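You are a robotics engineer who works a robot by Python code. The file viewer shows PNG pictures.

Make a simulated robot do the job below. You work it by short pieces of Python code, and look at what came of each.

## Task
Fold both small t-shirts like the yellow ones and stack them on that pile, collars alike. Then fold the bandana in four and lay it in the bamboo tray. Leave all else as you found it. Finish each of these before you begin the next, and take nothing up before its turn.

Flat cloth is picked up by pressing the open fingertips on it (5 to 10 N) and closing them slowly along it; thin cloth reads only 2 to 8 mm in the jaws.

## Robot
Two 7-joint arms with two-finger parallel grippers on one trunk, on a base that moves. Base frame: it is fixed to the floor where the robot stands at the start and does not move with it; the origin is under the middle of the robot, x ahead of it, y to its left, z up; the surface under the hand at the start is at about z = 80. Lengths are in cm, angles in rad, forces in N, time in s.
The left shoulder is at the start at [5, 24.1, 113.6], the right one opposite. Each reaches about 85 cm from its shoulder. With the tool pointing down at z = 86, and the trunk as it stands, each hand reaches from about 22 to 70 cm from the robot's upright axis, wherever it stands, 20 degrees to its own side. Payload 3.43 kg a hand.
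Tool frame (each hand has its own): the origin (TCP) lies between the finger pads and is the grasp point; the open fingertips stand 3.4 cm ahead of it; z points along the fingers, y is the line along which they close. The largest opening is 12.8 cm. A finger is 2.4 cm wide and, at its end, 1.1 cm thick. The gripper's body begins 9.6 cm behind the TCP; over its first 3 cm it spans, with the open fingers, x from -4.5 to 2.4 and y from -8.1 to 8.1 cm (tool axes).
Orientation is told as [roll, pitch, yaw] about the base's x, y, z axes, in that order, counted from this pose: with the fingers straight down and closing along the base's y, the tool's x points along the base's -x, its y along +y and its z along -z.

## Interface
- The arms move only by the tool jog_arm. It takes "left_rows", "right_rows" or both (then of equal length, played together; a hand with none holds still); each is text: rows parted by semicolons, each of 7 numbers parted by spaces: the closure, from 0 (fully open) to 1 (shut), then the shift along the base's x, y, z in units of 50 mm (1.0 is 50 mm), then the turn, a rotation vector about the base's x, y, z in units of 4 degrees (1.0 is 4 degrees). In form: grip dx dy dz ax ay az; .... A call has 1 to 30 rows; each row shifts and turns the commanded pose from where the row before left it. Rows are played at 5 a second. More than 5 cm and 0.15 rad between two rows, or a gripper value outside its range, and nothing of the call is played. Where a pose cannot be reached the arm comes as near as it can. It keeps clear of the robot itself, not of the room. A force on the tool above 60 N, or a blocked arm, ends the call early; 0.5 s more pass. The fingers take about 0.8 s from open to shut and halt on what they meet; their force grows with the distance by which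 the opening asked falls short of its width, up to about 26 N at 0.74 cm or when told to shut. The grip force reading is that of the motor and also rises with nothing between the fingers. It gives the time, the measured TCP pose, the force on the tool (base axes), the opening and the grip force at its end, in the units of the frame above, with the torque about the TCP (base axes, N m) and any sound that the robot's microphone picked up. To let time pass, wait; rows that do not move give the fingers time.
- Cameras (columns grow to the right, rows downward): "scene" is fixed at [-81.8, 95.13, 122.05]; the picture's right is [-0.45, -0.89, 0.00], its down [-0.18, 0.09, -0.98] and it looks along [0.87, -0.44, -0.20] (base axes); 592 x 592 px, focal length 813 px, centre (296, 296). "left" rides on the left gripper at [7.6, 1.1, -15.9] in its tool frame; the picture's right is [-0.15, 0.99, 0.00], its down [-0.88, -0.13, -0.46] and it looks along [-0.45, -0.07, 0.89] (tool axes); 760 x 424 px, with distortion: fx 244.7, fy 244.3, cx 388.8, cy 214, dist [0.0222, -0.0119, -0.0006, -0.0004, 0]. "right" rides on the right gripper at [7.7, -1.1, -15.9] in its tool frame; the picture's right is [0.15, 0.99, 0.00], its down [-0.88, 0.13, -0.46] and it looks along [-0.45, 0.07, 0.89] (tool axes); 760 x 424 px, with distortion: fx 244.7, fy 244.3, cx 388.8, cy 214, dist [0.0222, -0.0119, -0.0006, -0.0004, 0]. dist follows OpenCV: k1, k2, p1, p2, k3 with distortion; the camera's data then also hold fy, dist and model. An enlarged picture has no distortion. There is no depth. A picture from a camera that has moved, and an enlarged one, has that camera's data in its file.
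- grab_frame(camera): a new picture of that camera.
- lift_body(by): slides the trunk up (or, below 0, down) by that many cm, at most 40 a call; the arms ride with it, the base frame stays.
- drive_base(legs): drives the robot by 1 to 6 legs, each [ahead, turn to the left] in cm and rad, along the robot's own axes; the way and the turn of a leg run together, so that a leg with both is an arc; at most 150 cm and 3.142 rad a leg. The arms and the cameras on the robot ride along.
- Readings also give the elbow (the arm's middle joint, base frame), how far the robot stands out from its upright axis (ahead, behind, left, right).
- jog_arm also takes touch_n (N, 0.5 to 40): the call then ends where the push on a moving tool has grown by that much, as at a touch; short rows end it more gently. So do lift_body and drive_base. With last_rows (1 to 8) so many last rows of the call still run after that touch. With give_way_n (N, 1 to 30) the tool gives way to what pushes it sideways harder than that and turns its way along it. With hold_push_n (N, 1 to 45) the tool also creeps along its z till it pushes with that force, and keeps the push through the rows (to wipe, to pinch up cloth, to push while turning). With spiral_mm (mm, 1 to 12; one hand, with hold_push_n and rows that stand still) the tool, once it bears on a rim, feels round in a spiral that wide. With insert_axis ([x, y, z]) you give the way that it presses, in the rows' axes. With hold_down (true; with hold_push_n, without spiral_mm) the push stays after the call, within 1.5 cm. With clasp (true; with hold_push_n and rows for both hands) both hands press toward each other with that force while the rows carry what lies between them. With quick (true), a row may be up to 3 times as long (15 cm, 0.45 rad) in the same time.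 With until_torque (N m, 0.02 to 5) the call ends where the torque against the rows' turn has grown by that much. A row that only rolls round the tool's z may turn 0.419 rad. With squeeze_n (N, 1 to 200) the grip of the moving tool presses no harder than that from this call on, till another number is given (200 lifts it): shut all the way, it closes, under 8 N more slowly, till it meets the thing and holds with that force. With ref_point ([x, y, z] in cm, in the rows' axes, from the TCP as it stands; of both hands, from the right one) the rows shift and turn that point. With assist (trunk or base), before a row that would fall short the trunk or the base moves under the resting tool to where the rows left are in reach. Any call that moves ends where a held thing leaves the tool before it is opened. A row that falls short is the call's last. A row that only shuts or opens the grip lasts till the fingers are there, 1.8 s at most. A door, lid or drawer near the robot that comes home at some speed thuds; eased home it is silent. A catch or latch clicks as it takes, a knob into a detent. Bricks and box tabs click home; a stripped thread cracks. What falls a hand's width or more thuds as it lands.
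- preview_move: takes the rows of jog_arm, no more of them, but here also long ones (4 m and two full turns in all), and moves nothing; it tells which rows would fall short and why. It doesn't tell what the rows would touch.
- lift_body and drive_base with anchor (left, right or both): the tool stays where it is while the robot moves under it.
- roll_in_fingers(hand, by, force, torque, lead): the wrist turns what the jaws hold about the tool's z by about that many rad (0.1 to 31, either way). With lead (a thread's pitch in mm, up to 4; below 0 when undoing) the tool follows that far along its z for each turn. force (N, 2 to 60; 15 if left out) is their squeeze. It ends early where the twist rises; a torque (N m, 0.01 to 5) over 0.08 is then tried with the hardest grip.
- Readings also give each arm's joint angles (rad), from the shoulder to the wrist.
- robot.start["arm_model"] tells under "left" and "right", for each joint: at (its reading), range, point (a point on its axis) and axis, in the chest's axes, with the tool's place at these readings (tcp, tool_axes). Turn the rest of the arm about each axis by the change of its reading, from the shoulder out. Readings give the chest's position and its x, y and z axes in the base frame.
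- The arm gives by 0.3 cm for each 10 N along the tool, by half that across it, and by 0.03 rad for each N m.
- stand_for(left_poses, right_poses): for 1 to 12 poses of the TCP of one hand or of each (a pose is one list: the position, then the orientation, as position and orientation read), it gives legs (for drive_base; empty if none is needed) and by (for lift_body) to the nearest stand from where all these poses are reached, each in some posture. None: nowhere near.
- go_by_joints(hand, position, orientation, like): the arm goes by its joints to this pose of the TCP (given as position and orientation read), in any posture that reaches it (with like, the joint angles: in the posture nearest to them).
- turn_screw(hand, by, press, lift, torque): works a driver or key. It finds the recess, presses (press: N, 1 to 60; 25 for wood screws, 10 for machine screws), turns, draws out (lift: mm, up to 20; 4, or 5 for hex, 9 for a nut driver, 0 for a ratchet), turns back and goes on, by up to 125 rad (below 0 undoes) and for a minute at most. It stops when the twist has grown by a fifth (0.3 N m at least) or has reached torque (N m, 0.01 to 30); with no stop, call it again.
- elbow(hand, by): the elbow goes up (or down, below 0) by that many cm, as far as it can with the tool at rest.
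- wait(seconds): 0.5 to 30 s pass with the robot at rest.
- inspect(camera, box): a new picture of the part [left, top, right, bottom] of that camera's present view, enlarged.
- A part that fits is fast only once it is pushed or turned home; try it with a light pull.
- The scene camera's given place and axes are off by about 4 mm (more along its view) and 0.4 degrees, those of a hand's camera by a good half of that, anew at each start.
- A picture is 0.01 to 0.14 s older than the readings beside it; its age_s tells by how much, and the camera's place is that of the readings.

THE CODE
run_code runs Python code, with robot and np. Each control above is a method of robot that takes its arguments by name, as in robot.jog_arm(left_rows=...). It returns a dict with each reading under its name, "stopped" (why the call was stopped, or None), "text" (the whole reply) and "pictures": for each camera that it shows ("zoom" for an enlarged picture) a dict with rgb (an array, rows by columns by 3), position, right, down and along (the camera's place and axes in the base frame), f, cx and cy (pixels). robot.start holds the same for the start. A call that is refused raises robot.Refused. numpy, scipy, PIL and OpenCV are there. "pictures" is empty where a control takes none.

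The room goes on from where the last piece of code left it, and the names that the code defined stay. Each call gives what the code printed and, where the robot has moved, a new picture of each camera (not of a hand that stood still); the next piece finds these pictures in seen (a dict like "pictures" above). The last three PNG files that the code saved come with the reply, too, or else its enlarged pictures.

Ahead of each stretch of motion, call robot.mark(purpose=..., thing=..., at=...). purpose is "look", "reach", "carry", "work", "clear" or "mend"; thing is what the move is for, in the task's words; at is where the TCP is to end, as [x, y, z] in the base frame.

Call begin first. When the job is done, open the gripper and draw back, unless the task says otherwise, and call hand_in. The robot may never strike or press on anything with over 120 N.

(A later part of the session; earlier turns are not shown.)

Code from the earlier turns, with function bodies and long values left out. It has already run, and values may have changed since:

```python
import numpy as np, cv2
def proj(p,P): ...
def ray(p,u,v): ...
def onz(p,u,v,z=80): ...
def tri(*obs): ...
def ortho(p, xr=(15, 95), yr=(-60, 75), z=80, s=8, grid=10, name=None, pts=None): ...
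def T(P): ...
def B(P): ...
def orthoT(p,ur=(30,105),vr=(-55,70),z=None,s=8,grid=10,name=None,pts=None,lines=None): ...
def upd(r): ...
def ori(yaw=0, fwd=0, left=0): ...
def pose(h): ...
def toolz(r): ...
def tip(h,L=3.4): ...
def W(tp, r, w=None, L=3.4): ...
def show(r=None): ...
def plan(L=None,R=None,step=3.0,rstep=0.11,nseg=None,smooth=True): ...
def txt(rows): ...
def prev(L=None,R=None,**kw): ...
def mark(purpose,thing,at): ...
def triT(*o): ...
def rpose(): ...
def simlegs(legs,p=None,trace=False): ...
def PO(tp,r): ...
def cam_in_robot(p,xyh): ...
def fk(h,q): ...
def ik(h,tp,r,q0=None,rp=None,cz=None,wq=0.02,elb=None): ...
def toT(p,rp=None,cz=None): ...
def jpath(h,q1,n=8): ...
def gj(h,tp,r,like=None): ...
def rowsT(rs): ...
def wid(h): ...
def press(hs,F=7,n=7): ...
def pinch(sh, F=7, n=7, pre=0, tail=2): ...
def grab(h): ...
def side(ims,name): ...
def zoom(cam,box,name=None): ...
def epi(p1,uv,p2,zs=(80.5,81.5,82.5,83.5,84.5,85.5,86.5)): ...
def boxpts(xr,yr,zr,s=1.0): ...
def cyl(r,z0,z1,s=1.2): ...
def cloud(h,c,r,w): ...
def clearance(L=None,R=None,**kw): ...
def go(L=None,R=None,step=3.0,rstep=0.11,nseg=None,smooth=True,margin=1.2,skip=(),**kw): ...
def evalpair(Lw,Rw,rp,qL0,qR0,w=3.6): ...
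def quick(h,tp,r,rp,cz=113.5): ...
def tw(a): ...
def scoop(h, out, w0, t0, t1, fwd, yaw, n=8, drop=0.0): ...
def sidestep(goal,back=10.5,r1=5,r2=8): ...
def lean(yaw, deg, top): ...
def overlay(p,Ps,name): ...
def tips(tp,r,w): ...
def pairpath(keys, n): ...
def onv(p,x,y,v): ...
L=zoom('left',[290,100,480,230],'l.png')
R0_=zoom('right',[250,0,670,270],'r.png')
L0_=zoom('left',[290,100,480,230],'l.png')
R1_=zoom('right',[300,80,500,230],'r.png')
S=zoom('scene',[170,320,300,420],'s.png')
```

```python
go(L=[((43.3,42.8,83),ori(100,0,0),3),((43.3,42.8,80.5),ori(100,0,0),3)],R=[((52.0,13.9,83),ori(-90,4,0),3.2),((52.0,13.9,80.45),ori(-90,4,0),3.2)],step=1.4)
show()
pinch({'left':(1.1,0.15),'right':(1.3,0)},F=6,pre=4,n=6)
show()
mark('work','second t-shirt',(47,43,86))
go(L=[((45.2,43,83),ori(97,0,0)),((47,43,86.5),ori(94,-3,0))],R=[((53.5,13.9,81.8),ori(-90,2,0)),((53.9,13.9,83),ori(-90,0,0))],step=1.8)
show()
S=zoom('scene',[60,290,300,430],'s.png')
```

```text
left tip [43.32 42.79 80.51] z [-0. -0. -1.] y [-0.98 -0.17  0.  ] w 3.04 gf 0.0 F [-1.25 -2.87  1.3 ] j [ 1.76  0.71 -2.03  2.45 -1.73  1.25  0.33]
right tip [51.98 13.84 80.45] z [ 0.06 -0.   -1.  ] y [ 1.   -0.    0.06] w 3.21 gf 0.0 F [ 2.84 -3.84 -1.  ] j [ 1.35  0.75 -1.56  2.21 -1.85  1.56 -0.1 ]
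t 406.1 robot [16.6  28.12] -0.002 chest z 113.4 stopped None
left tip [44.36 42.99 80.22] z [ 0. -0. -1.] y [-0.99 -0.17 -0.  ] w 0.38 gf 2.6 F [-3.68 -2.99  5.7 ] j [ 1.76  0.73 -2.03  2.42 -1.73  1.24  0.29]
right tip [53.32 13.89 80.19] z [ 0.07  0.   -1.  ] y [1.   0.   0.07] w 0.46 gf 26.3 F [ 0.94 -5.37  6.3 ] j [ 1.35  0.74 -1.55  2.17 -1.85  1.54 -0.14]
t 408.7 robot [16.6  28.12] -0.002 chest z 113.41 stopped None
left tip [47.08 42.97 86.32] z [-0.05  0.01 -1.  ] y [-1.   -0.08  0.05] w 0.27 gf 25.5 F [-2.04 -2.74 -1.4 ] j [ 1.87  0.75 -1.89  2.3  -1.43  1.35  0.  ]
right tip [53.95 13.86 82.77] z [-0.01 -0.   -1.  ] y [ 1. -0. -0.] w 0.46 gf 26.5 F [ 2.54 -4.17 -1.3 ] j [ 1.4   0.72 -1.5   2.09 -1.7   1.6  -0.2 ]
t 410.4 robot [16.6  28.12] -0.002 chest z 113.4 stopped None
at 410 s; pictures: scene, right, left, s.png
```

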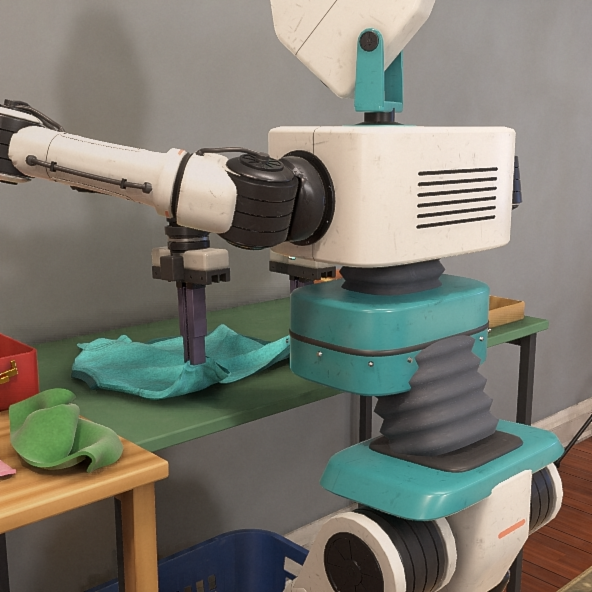

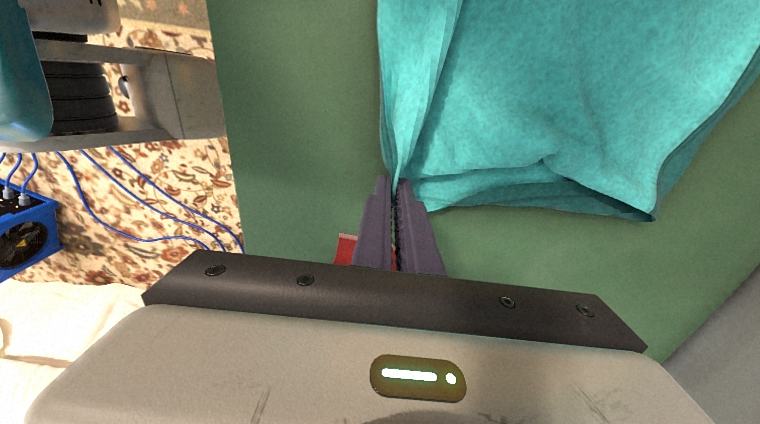

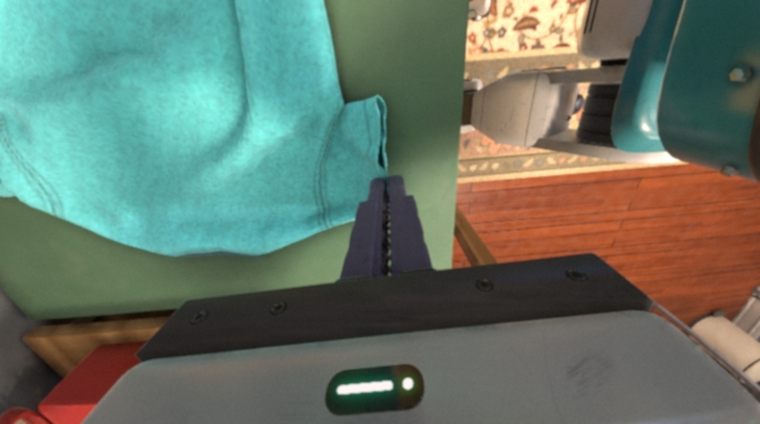

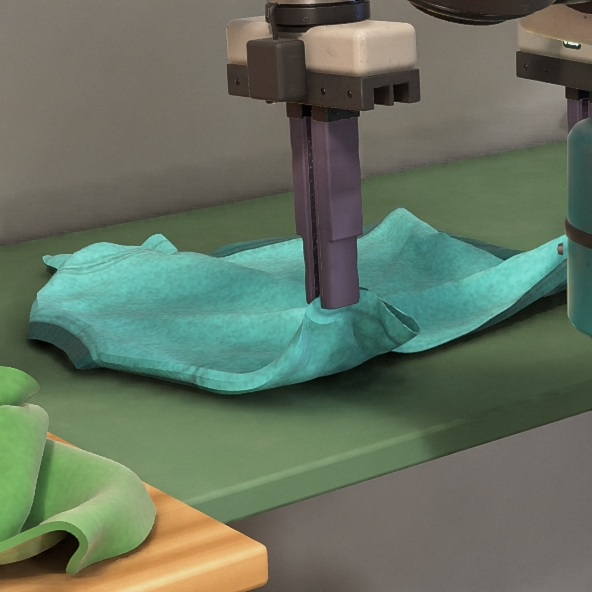

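```python
Ls=[];Rs=[]
for th in np.radians([55,75,95,115,135,155,170,180]):
    f=th/np.pi
    Ls.append(((58-13.3*np.cos(th),43+0.3*f,80.6+11.3*np.sin(th)+1.9*f),ori(92,-3-7*f,0)))
    Rs.append(((56.8-3.5*np.cos(th),13.7,80.9+3.2*np.sin(th)+1.6*f),ori(-90,-22*f,0)))
mark('work','second t-shirt',Ls[-1][0])
go(L=Ls,R=Rs,step=2.3)
show()
S=zoom('scene',[60,290,300,430],'s.png')
pl=grab('left');orthoT(pl,(45,92),(5,56),z=81.8,s=14,grid=5,name='o2.png')
pr=grab('right');orthoT(pr,(45,92),(5,56),z=81.8,s=14,grid=5,name='o1.png');
```

```text
left tip [71.29 43.42 82.43] z [-0.17 -0.   -0.99] y [-0.98 -0.03  0.17] w 0.27 gf 26.1 F [-1.81 -2.29  1.1 ] j [ 1.63  0.32 -1.86  1.01 -1.27  1.51 -0.89]
right tip [60.33 13.71 82.51] z [-0.37  0.   -0.93] y [ 0.93  0.   -0.37] w 0.44 gf 25.5 F [ 2.73 -3.5   0.  ] j [ 1.39  0.47 -1.48  1.35 -1.43  1.79 -0.67]
t 414.3 robot [16.6  28.12] -0.002 chest z 113.45 stopped None
at 414 s; pictures: scene, right, left, s.png, o2.png, o1.png
```

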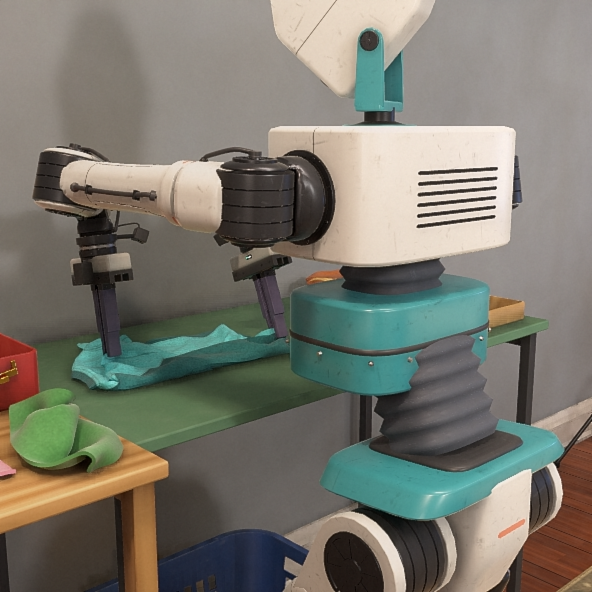

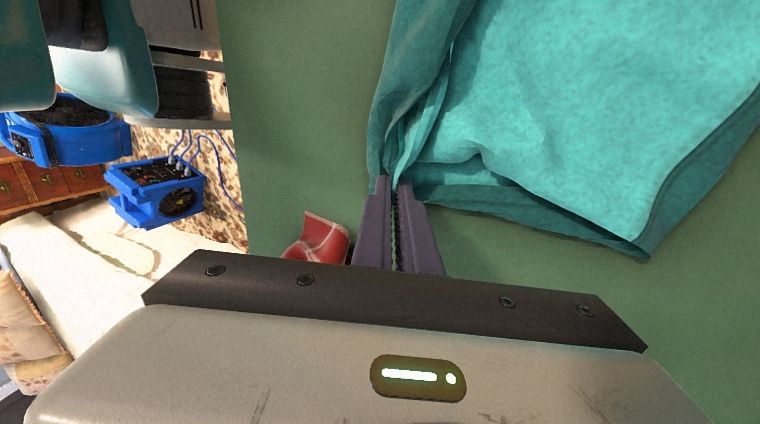

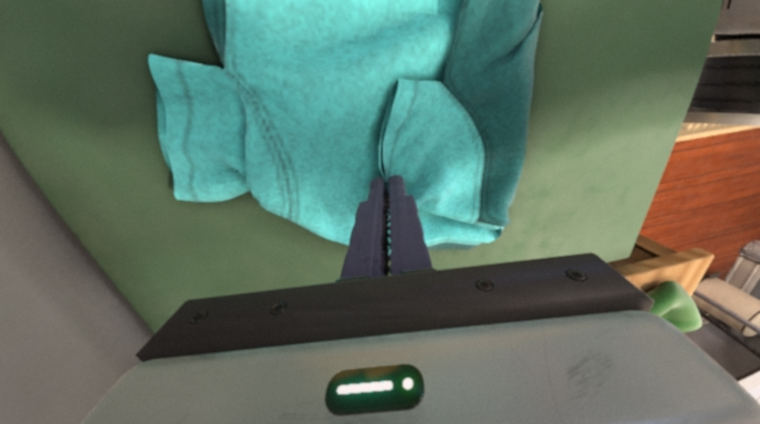

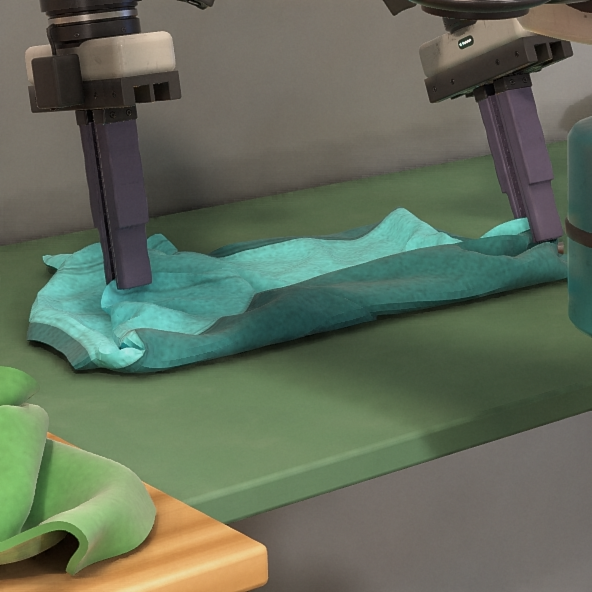

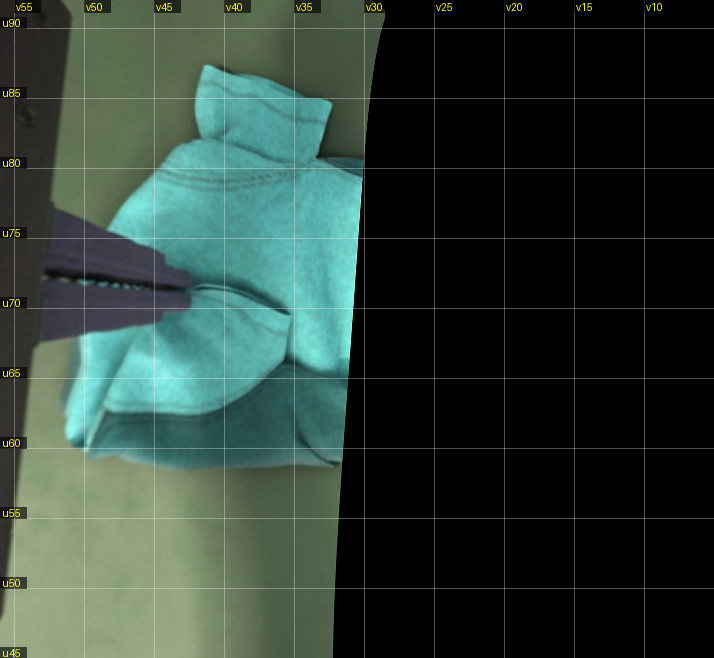

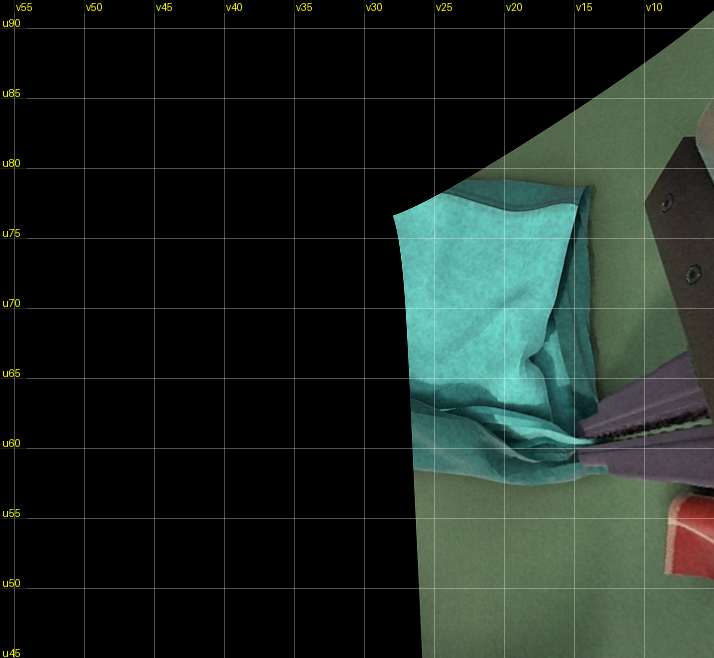

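```python
mark('clear','second t-shirt',(73,43.3,89))
go(L=[((71.5,43.4,82.1),ori(92,-9,0),1.2),((72.6,43.4,82.1),ori(92,-6,0),2.2),((74.3,43.4,82.8),ori(92,-2,0),2.4)],
   R=[((60.6,13.7,82.2),ori(-90,-22,0),1.3),((61.6,13.7,82.1),ori(-90,-20,0),2.2),((63.2,13.7,82.7),ori(-90,-16,0),2.4)],step=0.9,smooth=False)
mark('reach','second t-shirt',(79,42,90))
go(L=[((76,43,87),ori(91,6,0),3),((78.5,42,90),ori(90,14,0),3)],R=[((66,14,87),ori(-90,-6,0),3),((71.5,14.5,90),ori(-90,5,0),3)],step=2.4)
show()
S=zoom('scene',[60,290,300,430],'s.png')
pl=grab('left');orthoT(pl,(45,92),(5,56),z=81.8,s=14,grid=5,name='o2.png')
pr=grab('right');orthoT(pr,(45,92),(5,56),z=81.8,s=14,grid=5,name='o1.png');
```

```text
left tip [78.51 41.98 89.97] z [ 0.25  0.   -0.97] y [-0.97 -0.   -0.25] w 3.0 gf 0.2 F [-1.25 -2.87 -1.3 ] j [ 1.81  0.4  -1.88  1.27 -1.48  1.27 -0.71]
right tip [71.47 14.52 89.98] z [ 0.09  0.   -1.  ] y [1.   0.   0.09] w 2.96 gf 0.0 F [ 1.47 -3.55 -0.1 ] j [ 1.56  0.48 -1.44  1.43 -1.67  1.64 -0.63]
t 417.8 robot [16.6  28.12] -0.002 chest z 113.44 stopped None
at 418 s; pictures: scene, right, left, s.png, o2.png, o1.png
```

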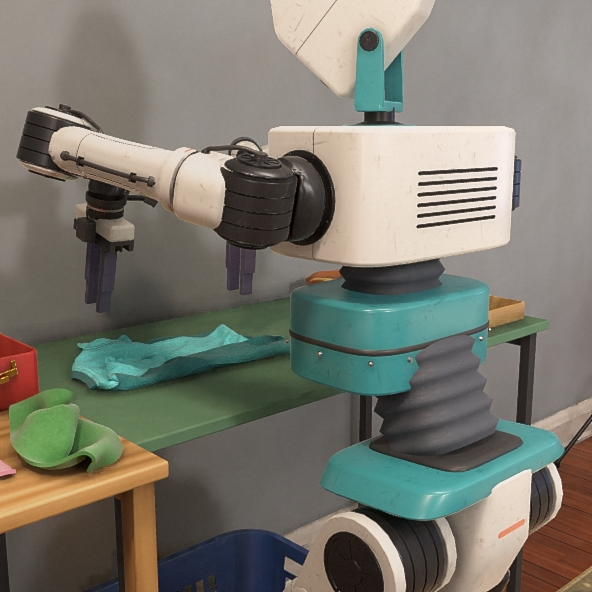

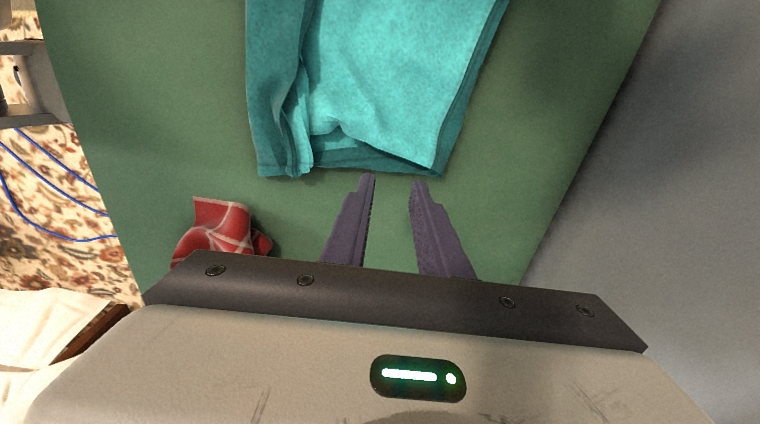

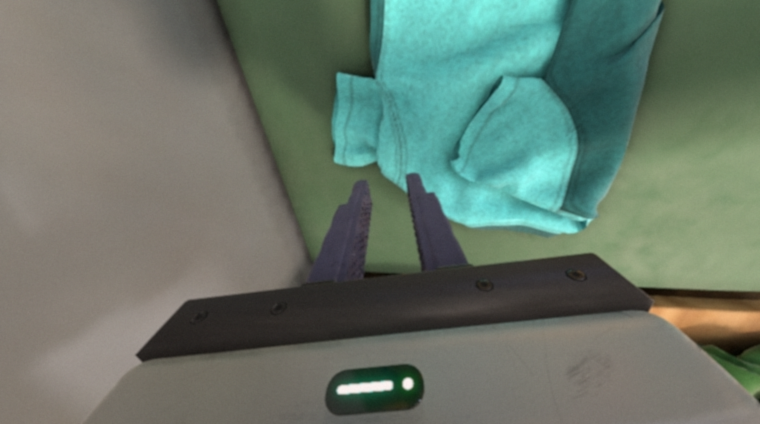

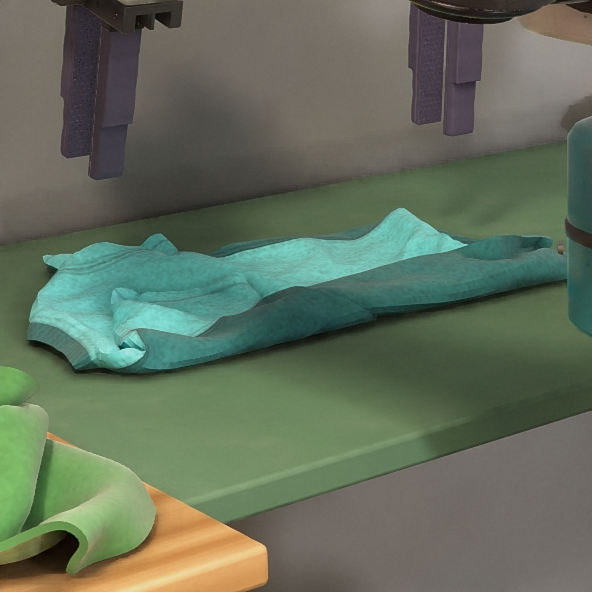

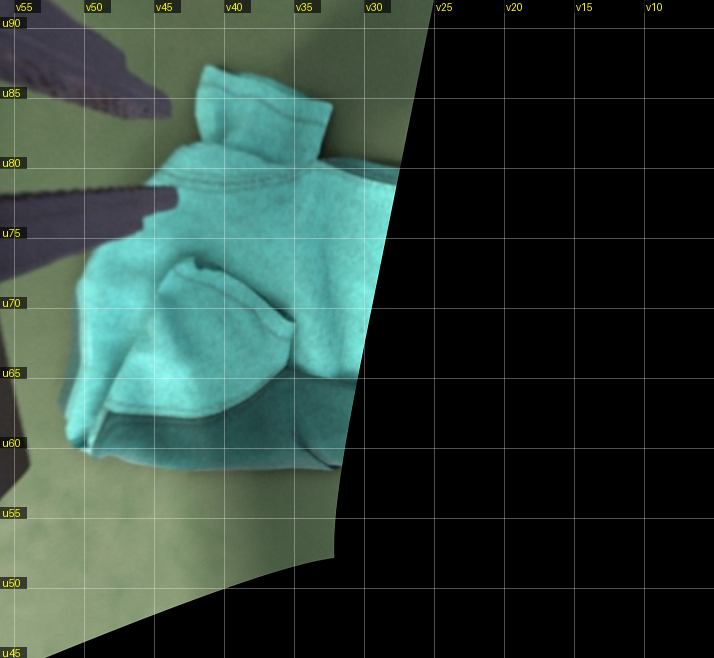

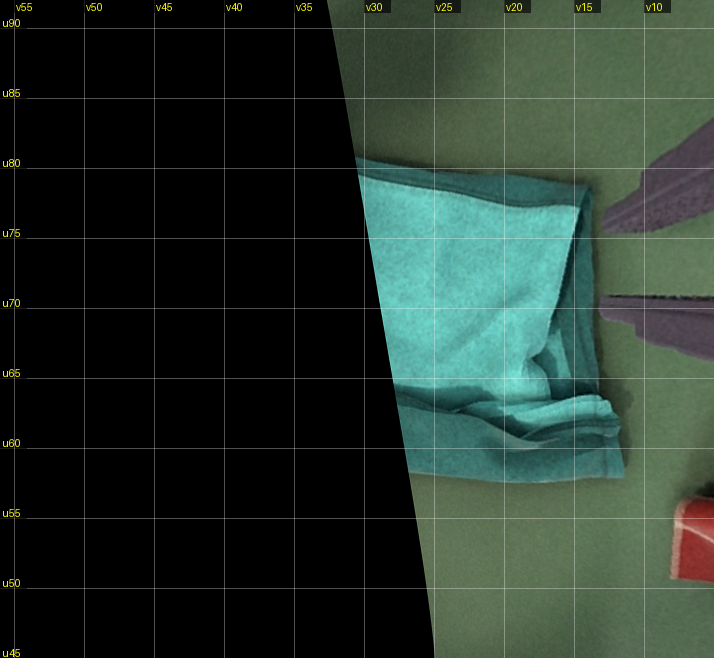

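```python
Rp=grab('right');Lp=grab('left')
mark('reach','second t-shirt',(86.8,40.8,84))
upd(robot.drive_base(legs=[[6.5,0]]))
show()
go(L=[((86.8,40.8,84.3),ori(84,5,0),3)],R=[((78.2,15.2,85.5),ori(-90,0,0),3.2)],step=2.0)
show()
L1_=zoom('left',[290,100,480,230],'l.png')
R1_=zoom('right',[290,80,490,230],'r.png')
S=zoom('scene',[60,290,260,410],'s.png')
```

```text
left tip [84.87 41.97 89.92] z [ 0.24  0.   -0.97] y [-0.97 -0.   -0.24] w 3.0 gf 0.0 F [-0.28 -3.46  0.  ] j [ 1.81  0.39 -1.88  1.27 -1.48  1.27 -0.71]
right tip [77.83 14.54 89.95] z [ 0.09  0.   -1.  ] y [1.   0.   0.09] w 2.96 gf 0.1 F [ 2.22 -4.19 -0.5 ] j [ 1.56  0.48 -1.44  1.43 -1.67  1.64 -0.63]
t 419.1 robot [23.13 27.85] 0.002 chest z 113.43 stopped None
clearance {'l-wall': (2.6, 3)}
left tip [86.79 40.79 84.29] z [ 0.09  0.   -1.  ] y [-0.99  0.1  -0.09] w 3.0 gf 0.2 F [-1.34 -2.11 -0.3 ] j [ 1.64  0.18 -1.85  0.8  -1.38  1.36 -1.07]
right tip [78.15 15.21 85.48] z [-0. -0. -1.] y [ 1.  0. -0.] w 3.28 gf 0.3 F [ 3.47 -4.55 -1.  ] j [ 1.49  0.4  -1.47  1.27 -1.66  1.62 -0.7 ]
t 420.4 robot [23.17 27.86] 0.002 chest z 113.44 stopped None
at 420 s; pictures: scene, right, left, l.png, r.png, s.png
```

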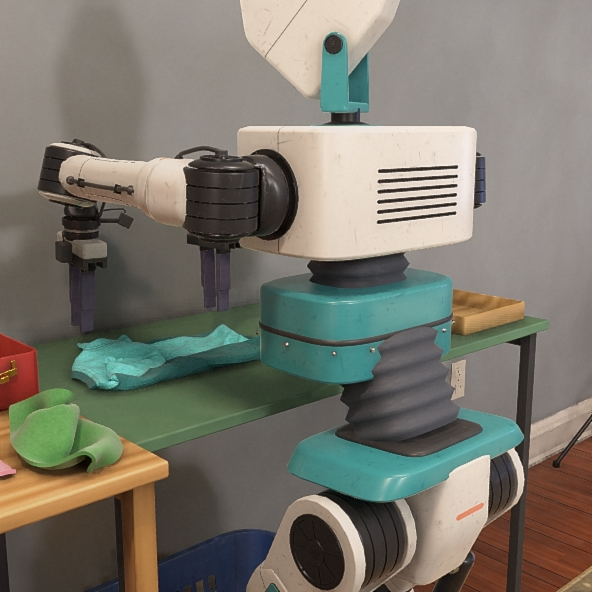

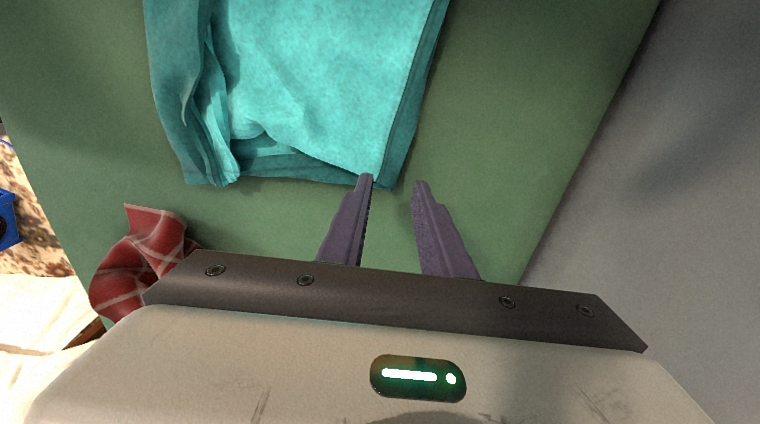

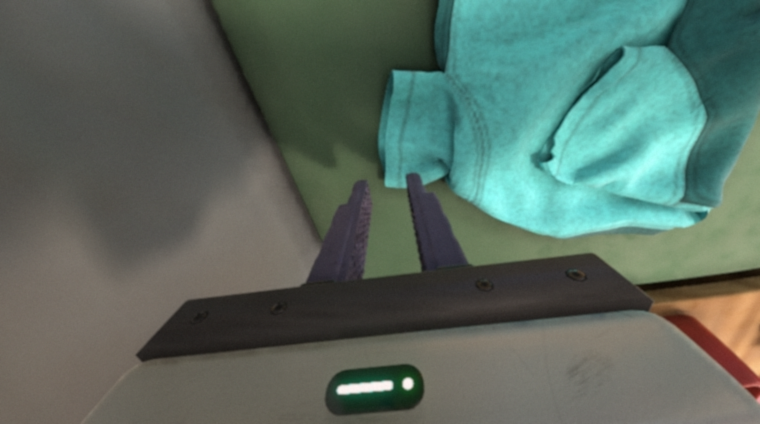

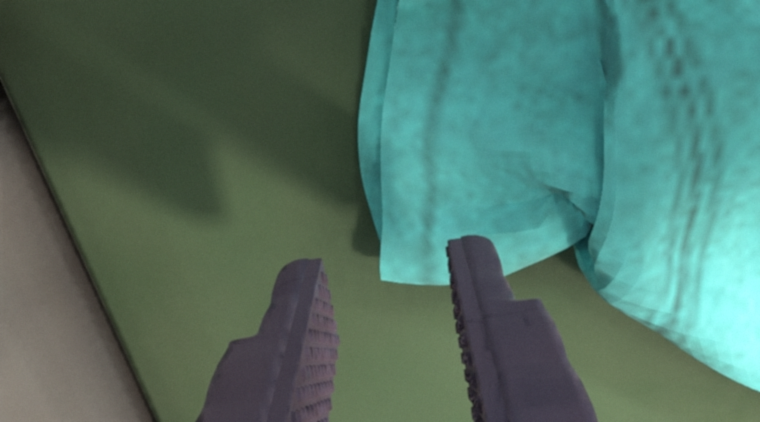

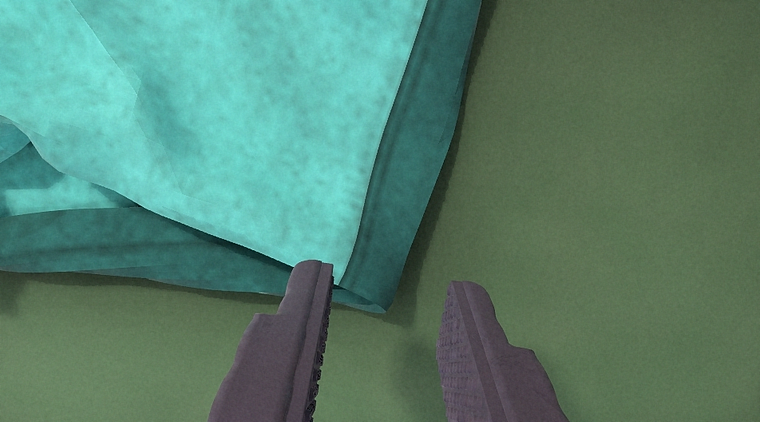

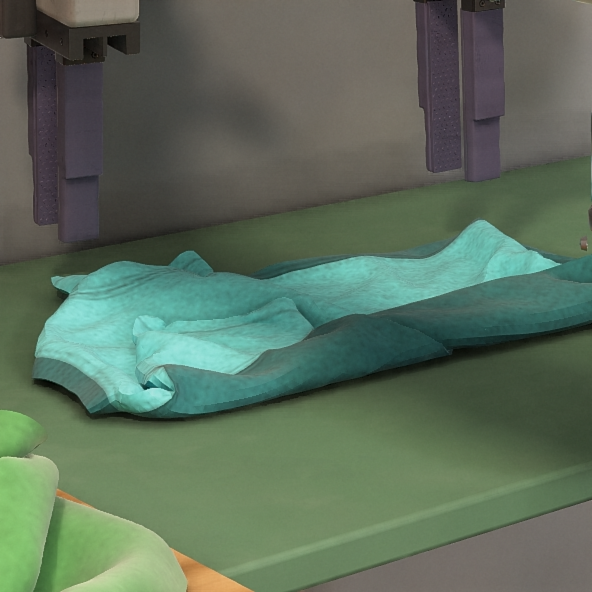

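```python
print('cuff tip',triT((L1_,381,281),(Lp,333.5,163),(S,52,278)))
print('dark corner',triT((R1_,388,313),(Rp,443,176.5)))
print('light corner',triT((R1_,338,287),(Rp,432,168),(S,480,220)))
for z in (80.8,81.5,82.5):
    print(z,[np.round(T(onz(R1_,*uv,z))[:2],1) for uv in [(420,210),(363,210),(455,120)]],[np.round(T(onz(L1_,*uv,z))[:2],1) for uv in [(381,281),(360,140),(375,215)]])
```

```text
cuff tip (array([87.56, 41.45, 81.43]), [0.1, 0.08, 0.04])
dark corner (array([78.71, 13.95, 82.32]), [0.03, 0.03])
light corner (array([76.89, 14.81, 82.79]), [0.03, 0.19, 0.17])
80.8 [array([79.3, 17.3]), array([77.4, 17. ]), array([80. , 20.4])] [array([87.6, 41.6]), array([87.1, 37.4]), array([87.2, 39.6])]
81.5 [array([79.3, 17.5]), array([77.4, 17.2]), array([79.9, 20.5])] [array([87.5, 41.4]), array([87. , 37.3]), array([87.1, 39.4])]
82.5 [array([79.2, 17.7]), array([77.4, 17.4]), array([79.8, 20.6])] [array([87.3, 41. ]), array([86.8, 37.1]), array([86.9, 39.1])]
at 420 s; pictures: none, as the robot has not moved
```

```python
go(L=[((86.6,40.3,82.5),ori(84,5,0),3),((86.6,40.3,80.5),ori(84,5,0),3)],R=[((78.1,15.4,83),ori(-90,-4,0),3.2),((78.1,15.4,80.6),ori(-90,-4,0),3.2)],step=1.4)
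show()
pinch({'left':(-1.2,0.1),'right':(-1.2,0)},F=7,pre=4,n=6)
show()
mark('work','second t-shirt',(89,40.3,82.5))
go(L=[((86,40.4,81.6),ori(84,9,0)),((88.8,40.3,82.5),ori(85,18,0))],step=1.2)
show()
L2_=zoom('left',[290,40,620,260],'l.png')
S=zoom('scene',[50,290,250,410],'s.png')
```

```text
clearance {'l-wall': (2.8, 0)}
left tip [86.58 40.34 80.54] z [ 0.09  0.   -1.  ] y [-0.99  0.1  -0.09] w 3.0 gf 0.1 F [-0.48 -2.36  0.7 ] j [ 1.58  0.16 -1.87  0.79 -1.41  1.3  -1.06]
right tip [78.12 15.4  80.67] z [-0.07  0.   -1.  ] y [ 1.   -0.   -0.07] w 3.28 gf 0.1 F [ 2.96 -4.5   0.4 ] j [ 1.42  0.35 -1.5   1.14 -1.66  1.58 -0.78]
t 421.7 robot [23.17 27.86] 0.002 chest z 113.44 stopped None
left tip [85.55 40.34 80.29] z [ 0.09 -0.   -1.  ] y [-0.99  0.11 -0.09] w 0.21 gf 25.8 F [ 2.32 -2.76  7.3 ] j [ 1.59  0.21 -1.87  0.89 -1.42  1.27 -1.01]
right tip [76.99 15.48 80.33] z [-0.06  0.01 -1.  ] y [ 1.    0.   -0.06] w 0.55 gf 6.6 F [ 5.67 -4.15  5.2 ] j [ 1.41  0.38 -1.5   1.22 -1.67  1.56 -0.74]
t 424.2 robot [23.17 27.86] 0.002 chest z 113.44 stopped None
left tip [88.56 40.33 82.05] z [ 0.3   0.   -0.95] y [-0.95  0.08 -0.3 ] w 0.21 gf 26.0 F [-1.89 -1.85 -0.1 ] j [ 1.64  0.29 -1.92  1.1  -1.59  1.1  -0.8 ]
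right tip [76.99 15.49 80.33] z [-0.06  0.01 -1.  ] y [ 1.    0.   -0.06] w 0.55 gf 6.1 F [ 4.71 -4.59  4.8 ] j [ 1.41  0.38 -1.5   1.22 -1.67  1.56 -0.74]
t 425.8 robot [23.17 27.86] 0.002 chest z 113.44 stopped None
at 426 s; pictures: scene, right, left, l.png, s.png
```

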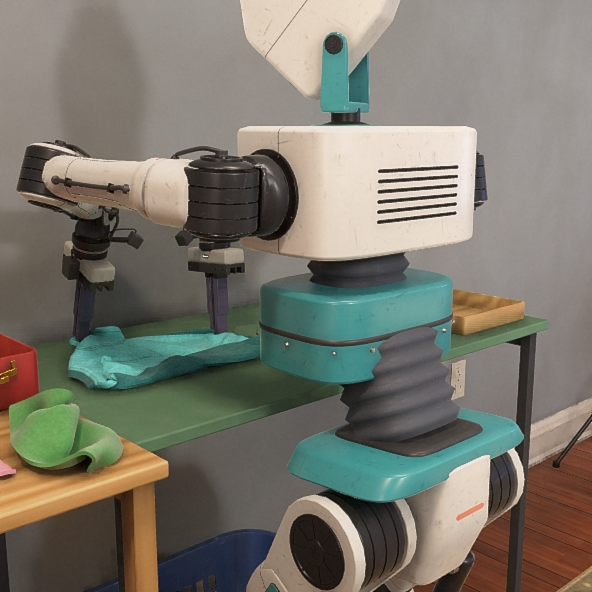

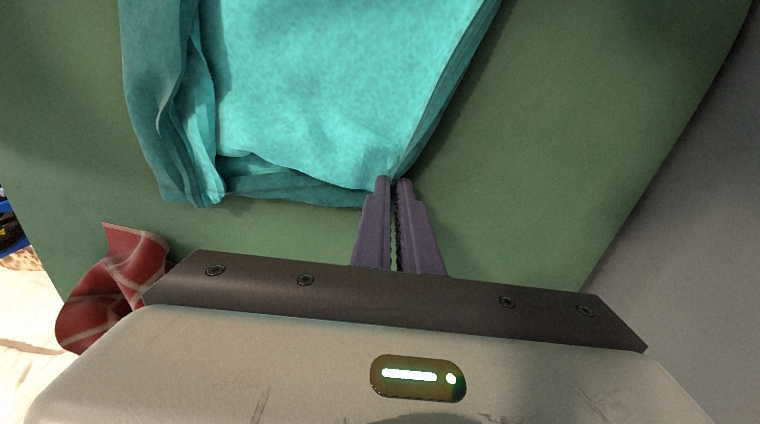

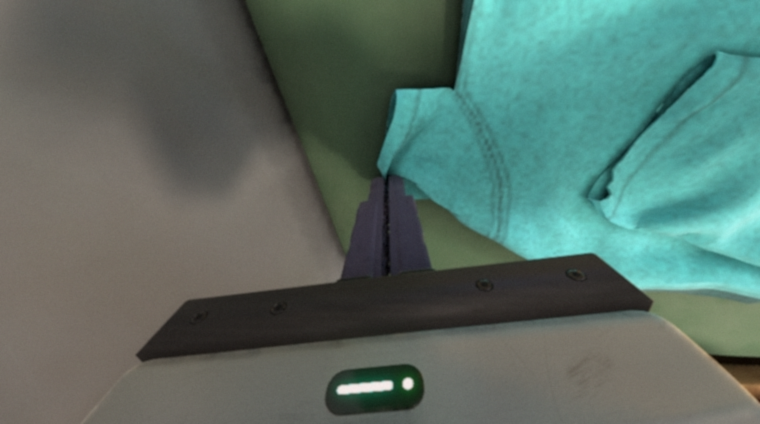

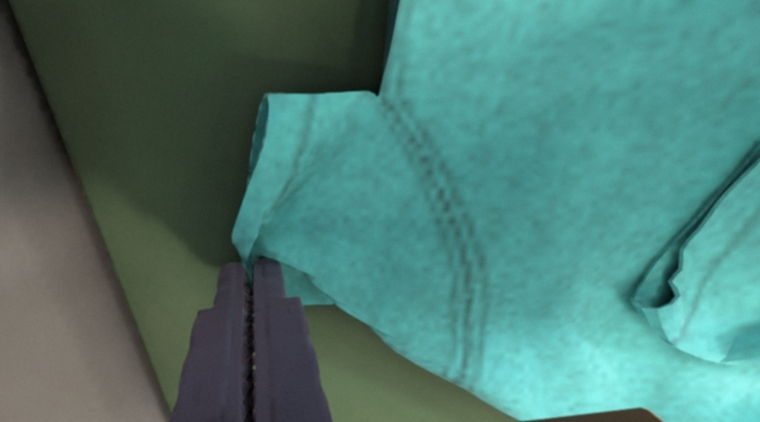

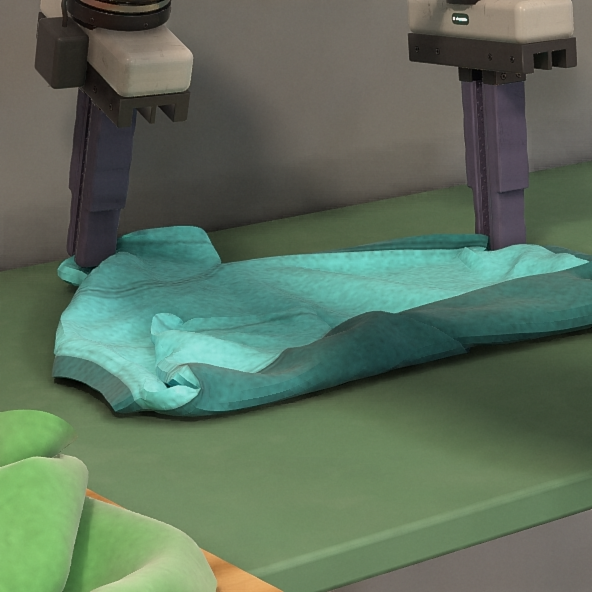

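```python
pl=grab('left');orthoT(pl,(50,95),(5,56),z=81.5,s=14,grid=5,name='o2.png')
pr=grab('right');orthoT(pr,(50,95),(5,56),z=81.5,s=14,grid=5,name='o1.png')
for nm,uv in [('near edge top',(175,412)),('near edge ua',(330,385)),('near mid',(465,352)),('collar near',(113,412)),('collar far',(52,378))]:
    print(nm,np.round(T(onz(S,*uv,80.5)),1))
```

```text
near edge top [61.4 50.  80.5]
near edge ua [59.7 41.  80.5]
near mid [59.6 31.5 80.5]
collar near [63.7 52.5 80.5]
collar far [71.7 52.  80.5]
at 426 s; pictures: o2.png, o1.png
```

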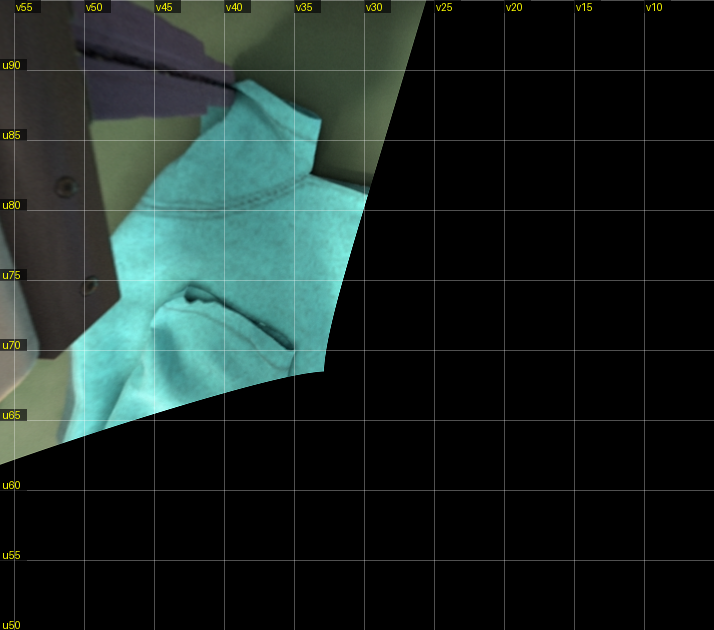

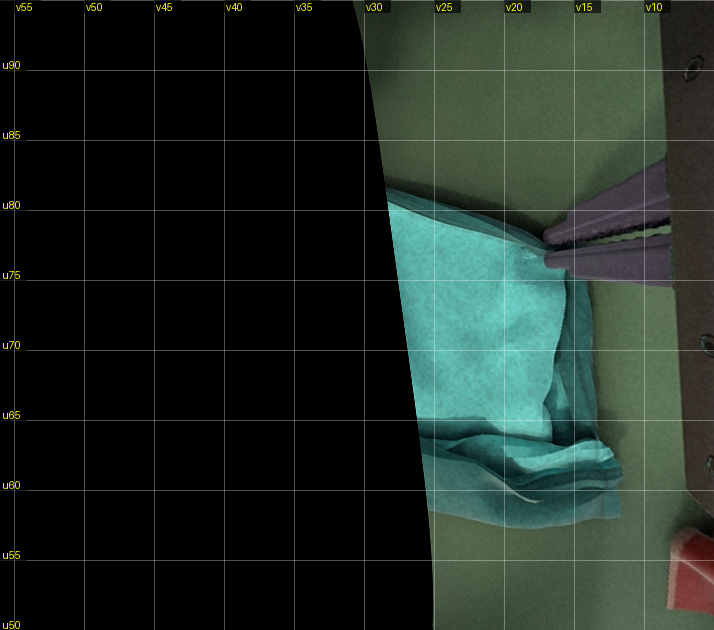

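```python
Ls=[];Rs=[]
for th in np.radians([25,50,75,100,125,150,168,180]):
    f=th/np.pi
    Ls.append(((77.3+11.2*np.cos(th),40.3+1.3*f,81.0+9.3*np.sin(th)+2.1*f),ori(85+5*f,18+2*f,0)))
    Rs.append(((74.7+2.4*np.cos(th),15.4,80.7+2.3*np.sin(th)+1.7*f),ori(-90,-4+26*f,0)))
mark('work','second t-shirt',Ls[-1][0])
go(L=Ls,R=Rs,step=2.3)
show()
S=zoom('scene',[60,290,260,410],'s.png')
pl=grab('left');orthoT(pl,(50,90),(5,56),z=81.8,s=14,grid=5,name='o2.png')
pr=grab('right');orthoT(pr,(50,90),(5,56),z=81.8,s=14,grid=5,name='o1.png');
```

```text
left tip [66.19 41.66 83.04] z [ 0.34  0.   -0.94] y [-0.94  0.   -0.34] w 0.21 gf 25.8 F [-0.23 -2.95  1.1 ] j [ 1.83  0.64 -2.03  2.2  -1.95  1.21  0.07]
right tip [72.18 15.28 81.98] z [ 0.37 -0.01 -0.93] y [ 0.93 -0.01  0.37] w 0.46 gf 4.0 F [ 3.27 -5.22  0.1 ] j [ 1.39  0.66 -1.58  1.99 -2.12  1.44 -0.19]
t 430.1 robot [23.17 27.86] 0.002 chest z 113.45 stopped None
at 430 s; pictures: scene, right, left, s.png, o2.png, o1.png
```

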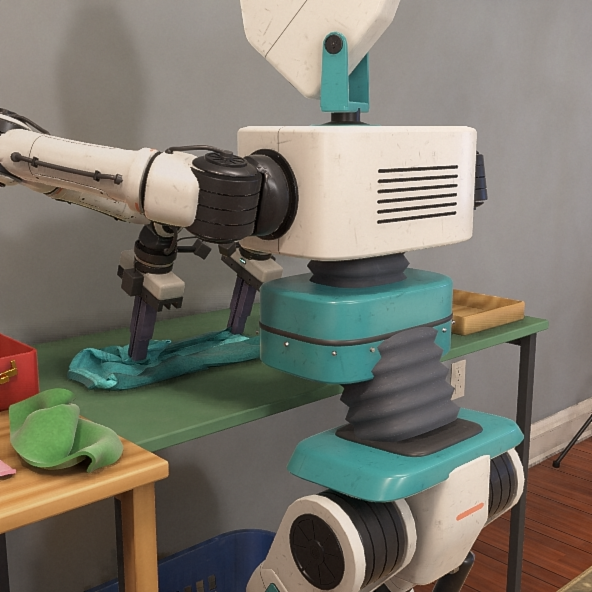

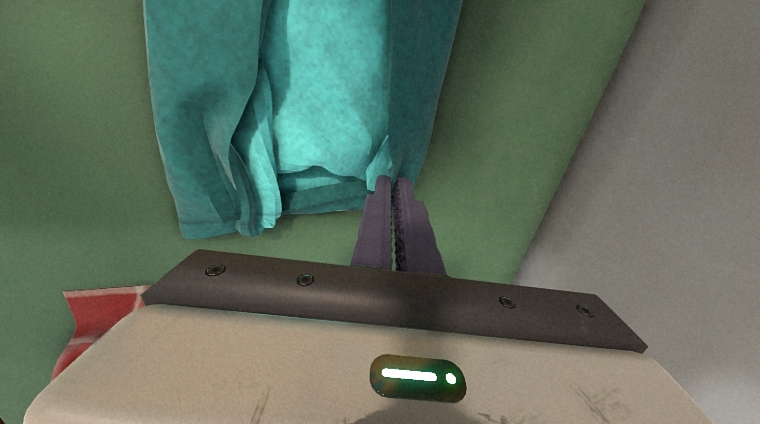

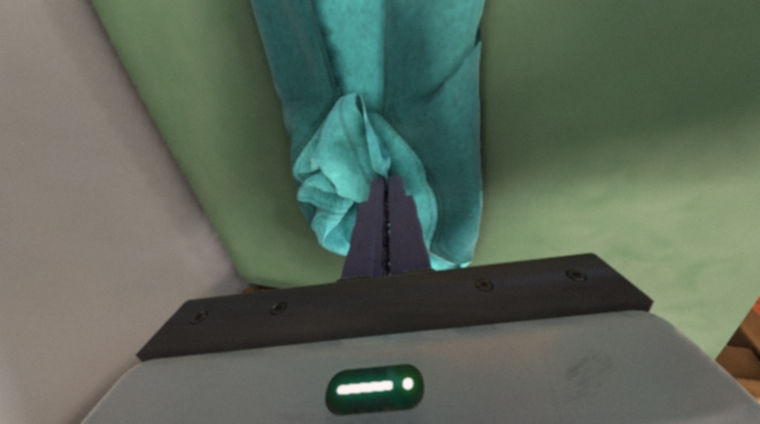

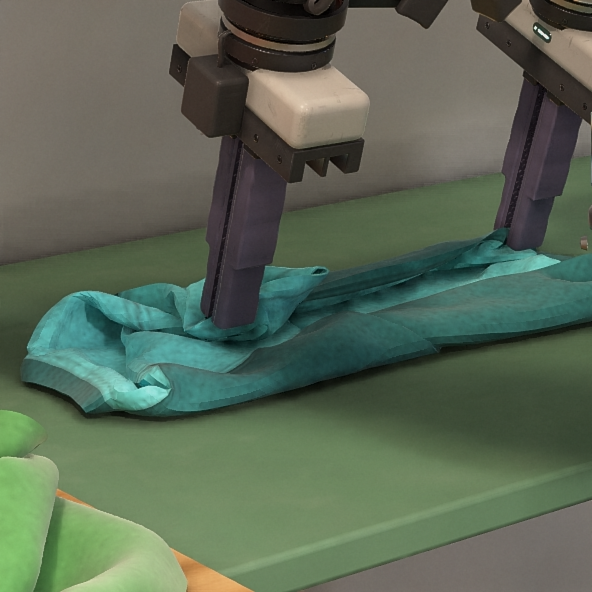

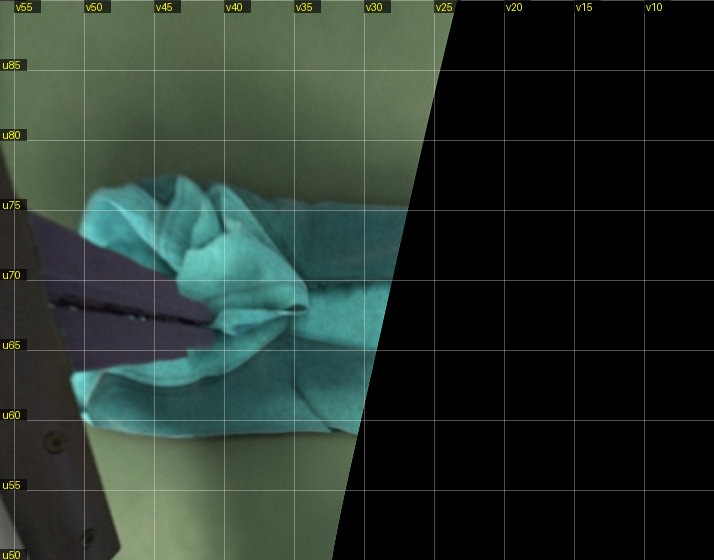

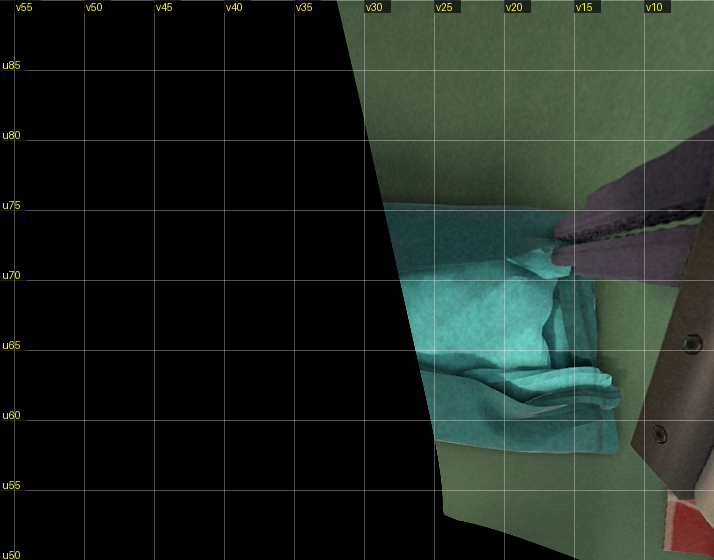

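```python
mark('clear','second t-shirt',(63,39.5,84))
go(L=[((65.7,39.9,83.0),ori(90,20,0)),((65.4,39.7,82.9),ori(90,18,0),1.2),((64.5,39.5,82.9),ori(90,15,0),2.2),((62.9,39.3,83.6),ori(90,10,0),2.4)],
   R=[((72.0,15.3,82.2),ori(-90,22,0)),((71.7,15.3,82.1),ori(-90,22,0),1.3),((70.7,15.3,82.0),ori(-90,20,0),2.2),((69.0,15.3,82.6),ori(-90,16,0),2.4)],step=0.9,smooth=False)
mark('reach','second t-shirt',(62,42,92))
go(L=[((62,39.6,88),ori(85,8,0),3),((61,42,93),ori(60,8,0),3)],R=[((68.5,16,87),ori(-95,14,0),3),((71,22,94),ori(-115,12,4),3)],step=2.4)
show()
S=zoom('scene',[60,290,260,410],'s.png')
pl=grab('left');orthoT(pl,(50,90),(5,56),z=81.8,s=14,grid=5,name='o2.png')
pr=grab('right');orthoT(pr,(50,90),(5,56),z=81.8,s=14,grid=5,name='o1.png');
```

```text
clearance {'hands': (3.2, 8)}
clearance {'hands': (3.0, 1)}
left tip [61.01 41.96 93.05] z [ 0.15 -0.   -0.99] y [-0.85  0.5  -0.13] w 3.02 gf 0.0 F [-0.56 -2.65 -1.9 ] j [ 2.01  0.72 -1.82  2.19 -1.42  1.4  -0.67]
right tip [70.95 21.99 93.97] z [ 0.2   0.07 -0.98] y [ 0.89 -0.43  0.15] w 2.96 gf 0.1 F [ 2.49 -6.14 -1.3 ] j [ 1.57  0.45 -1.34  1.78 -1.71  1.67  0.17]
t 434.2 robot [23.17 27.86] 0.002 chest z 113.44 stopped None
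at 434 s; pictures: scene, right, left, s.png, o2.png, o1.png
```

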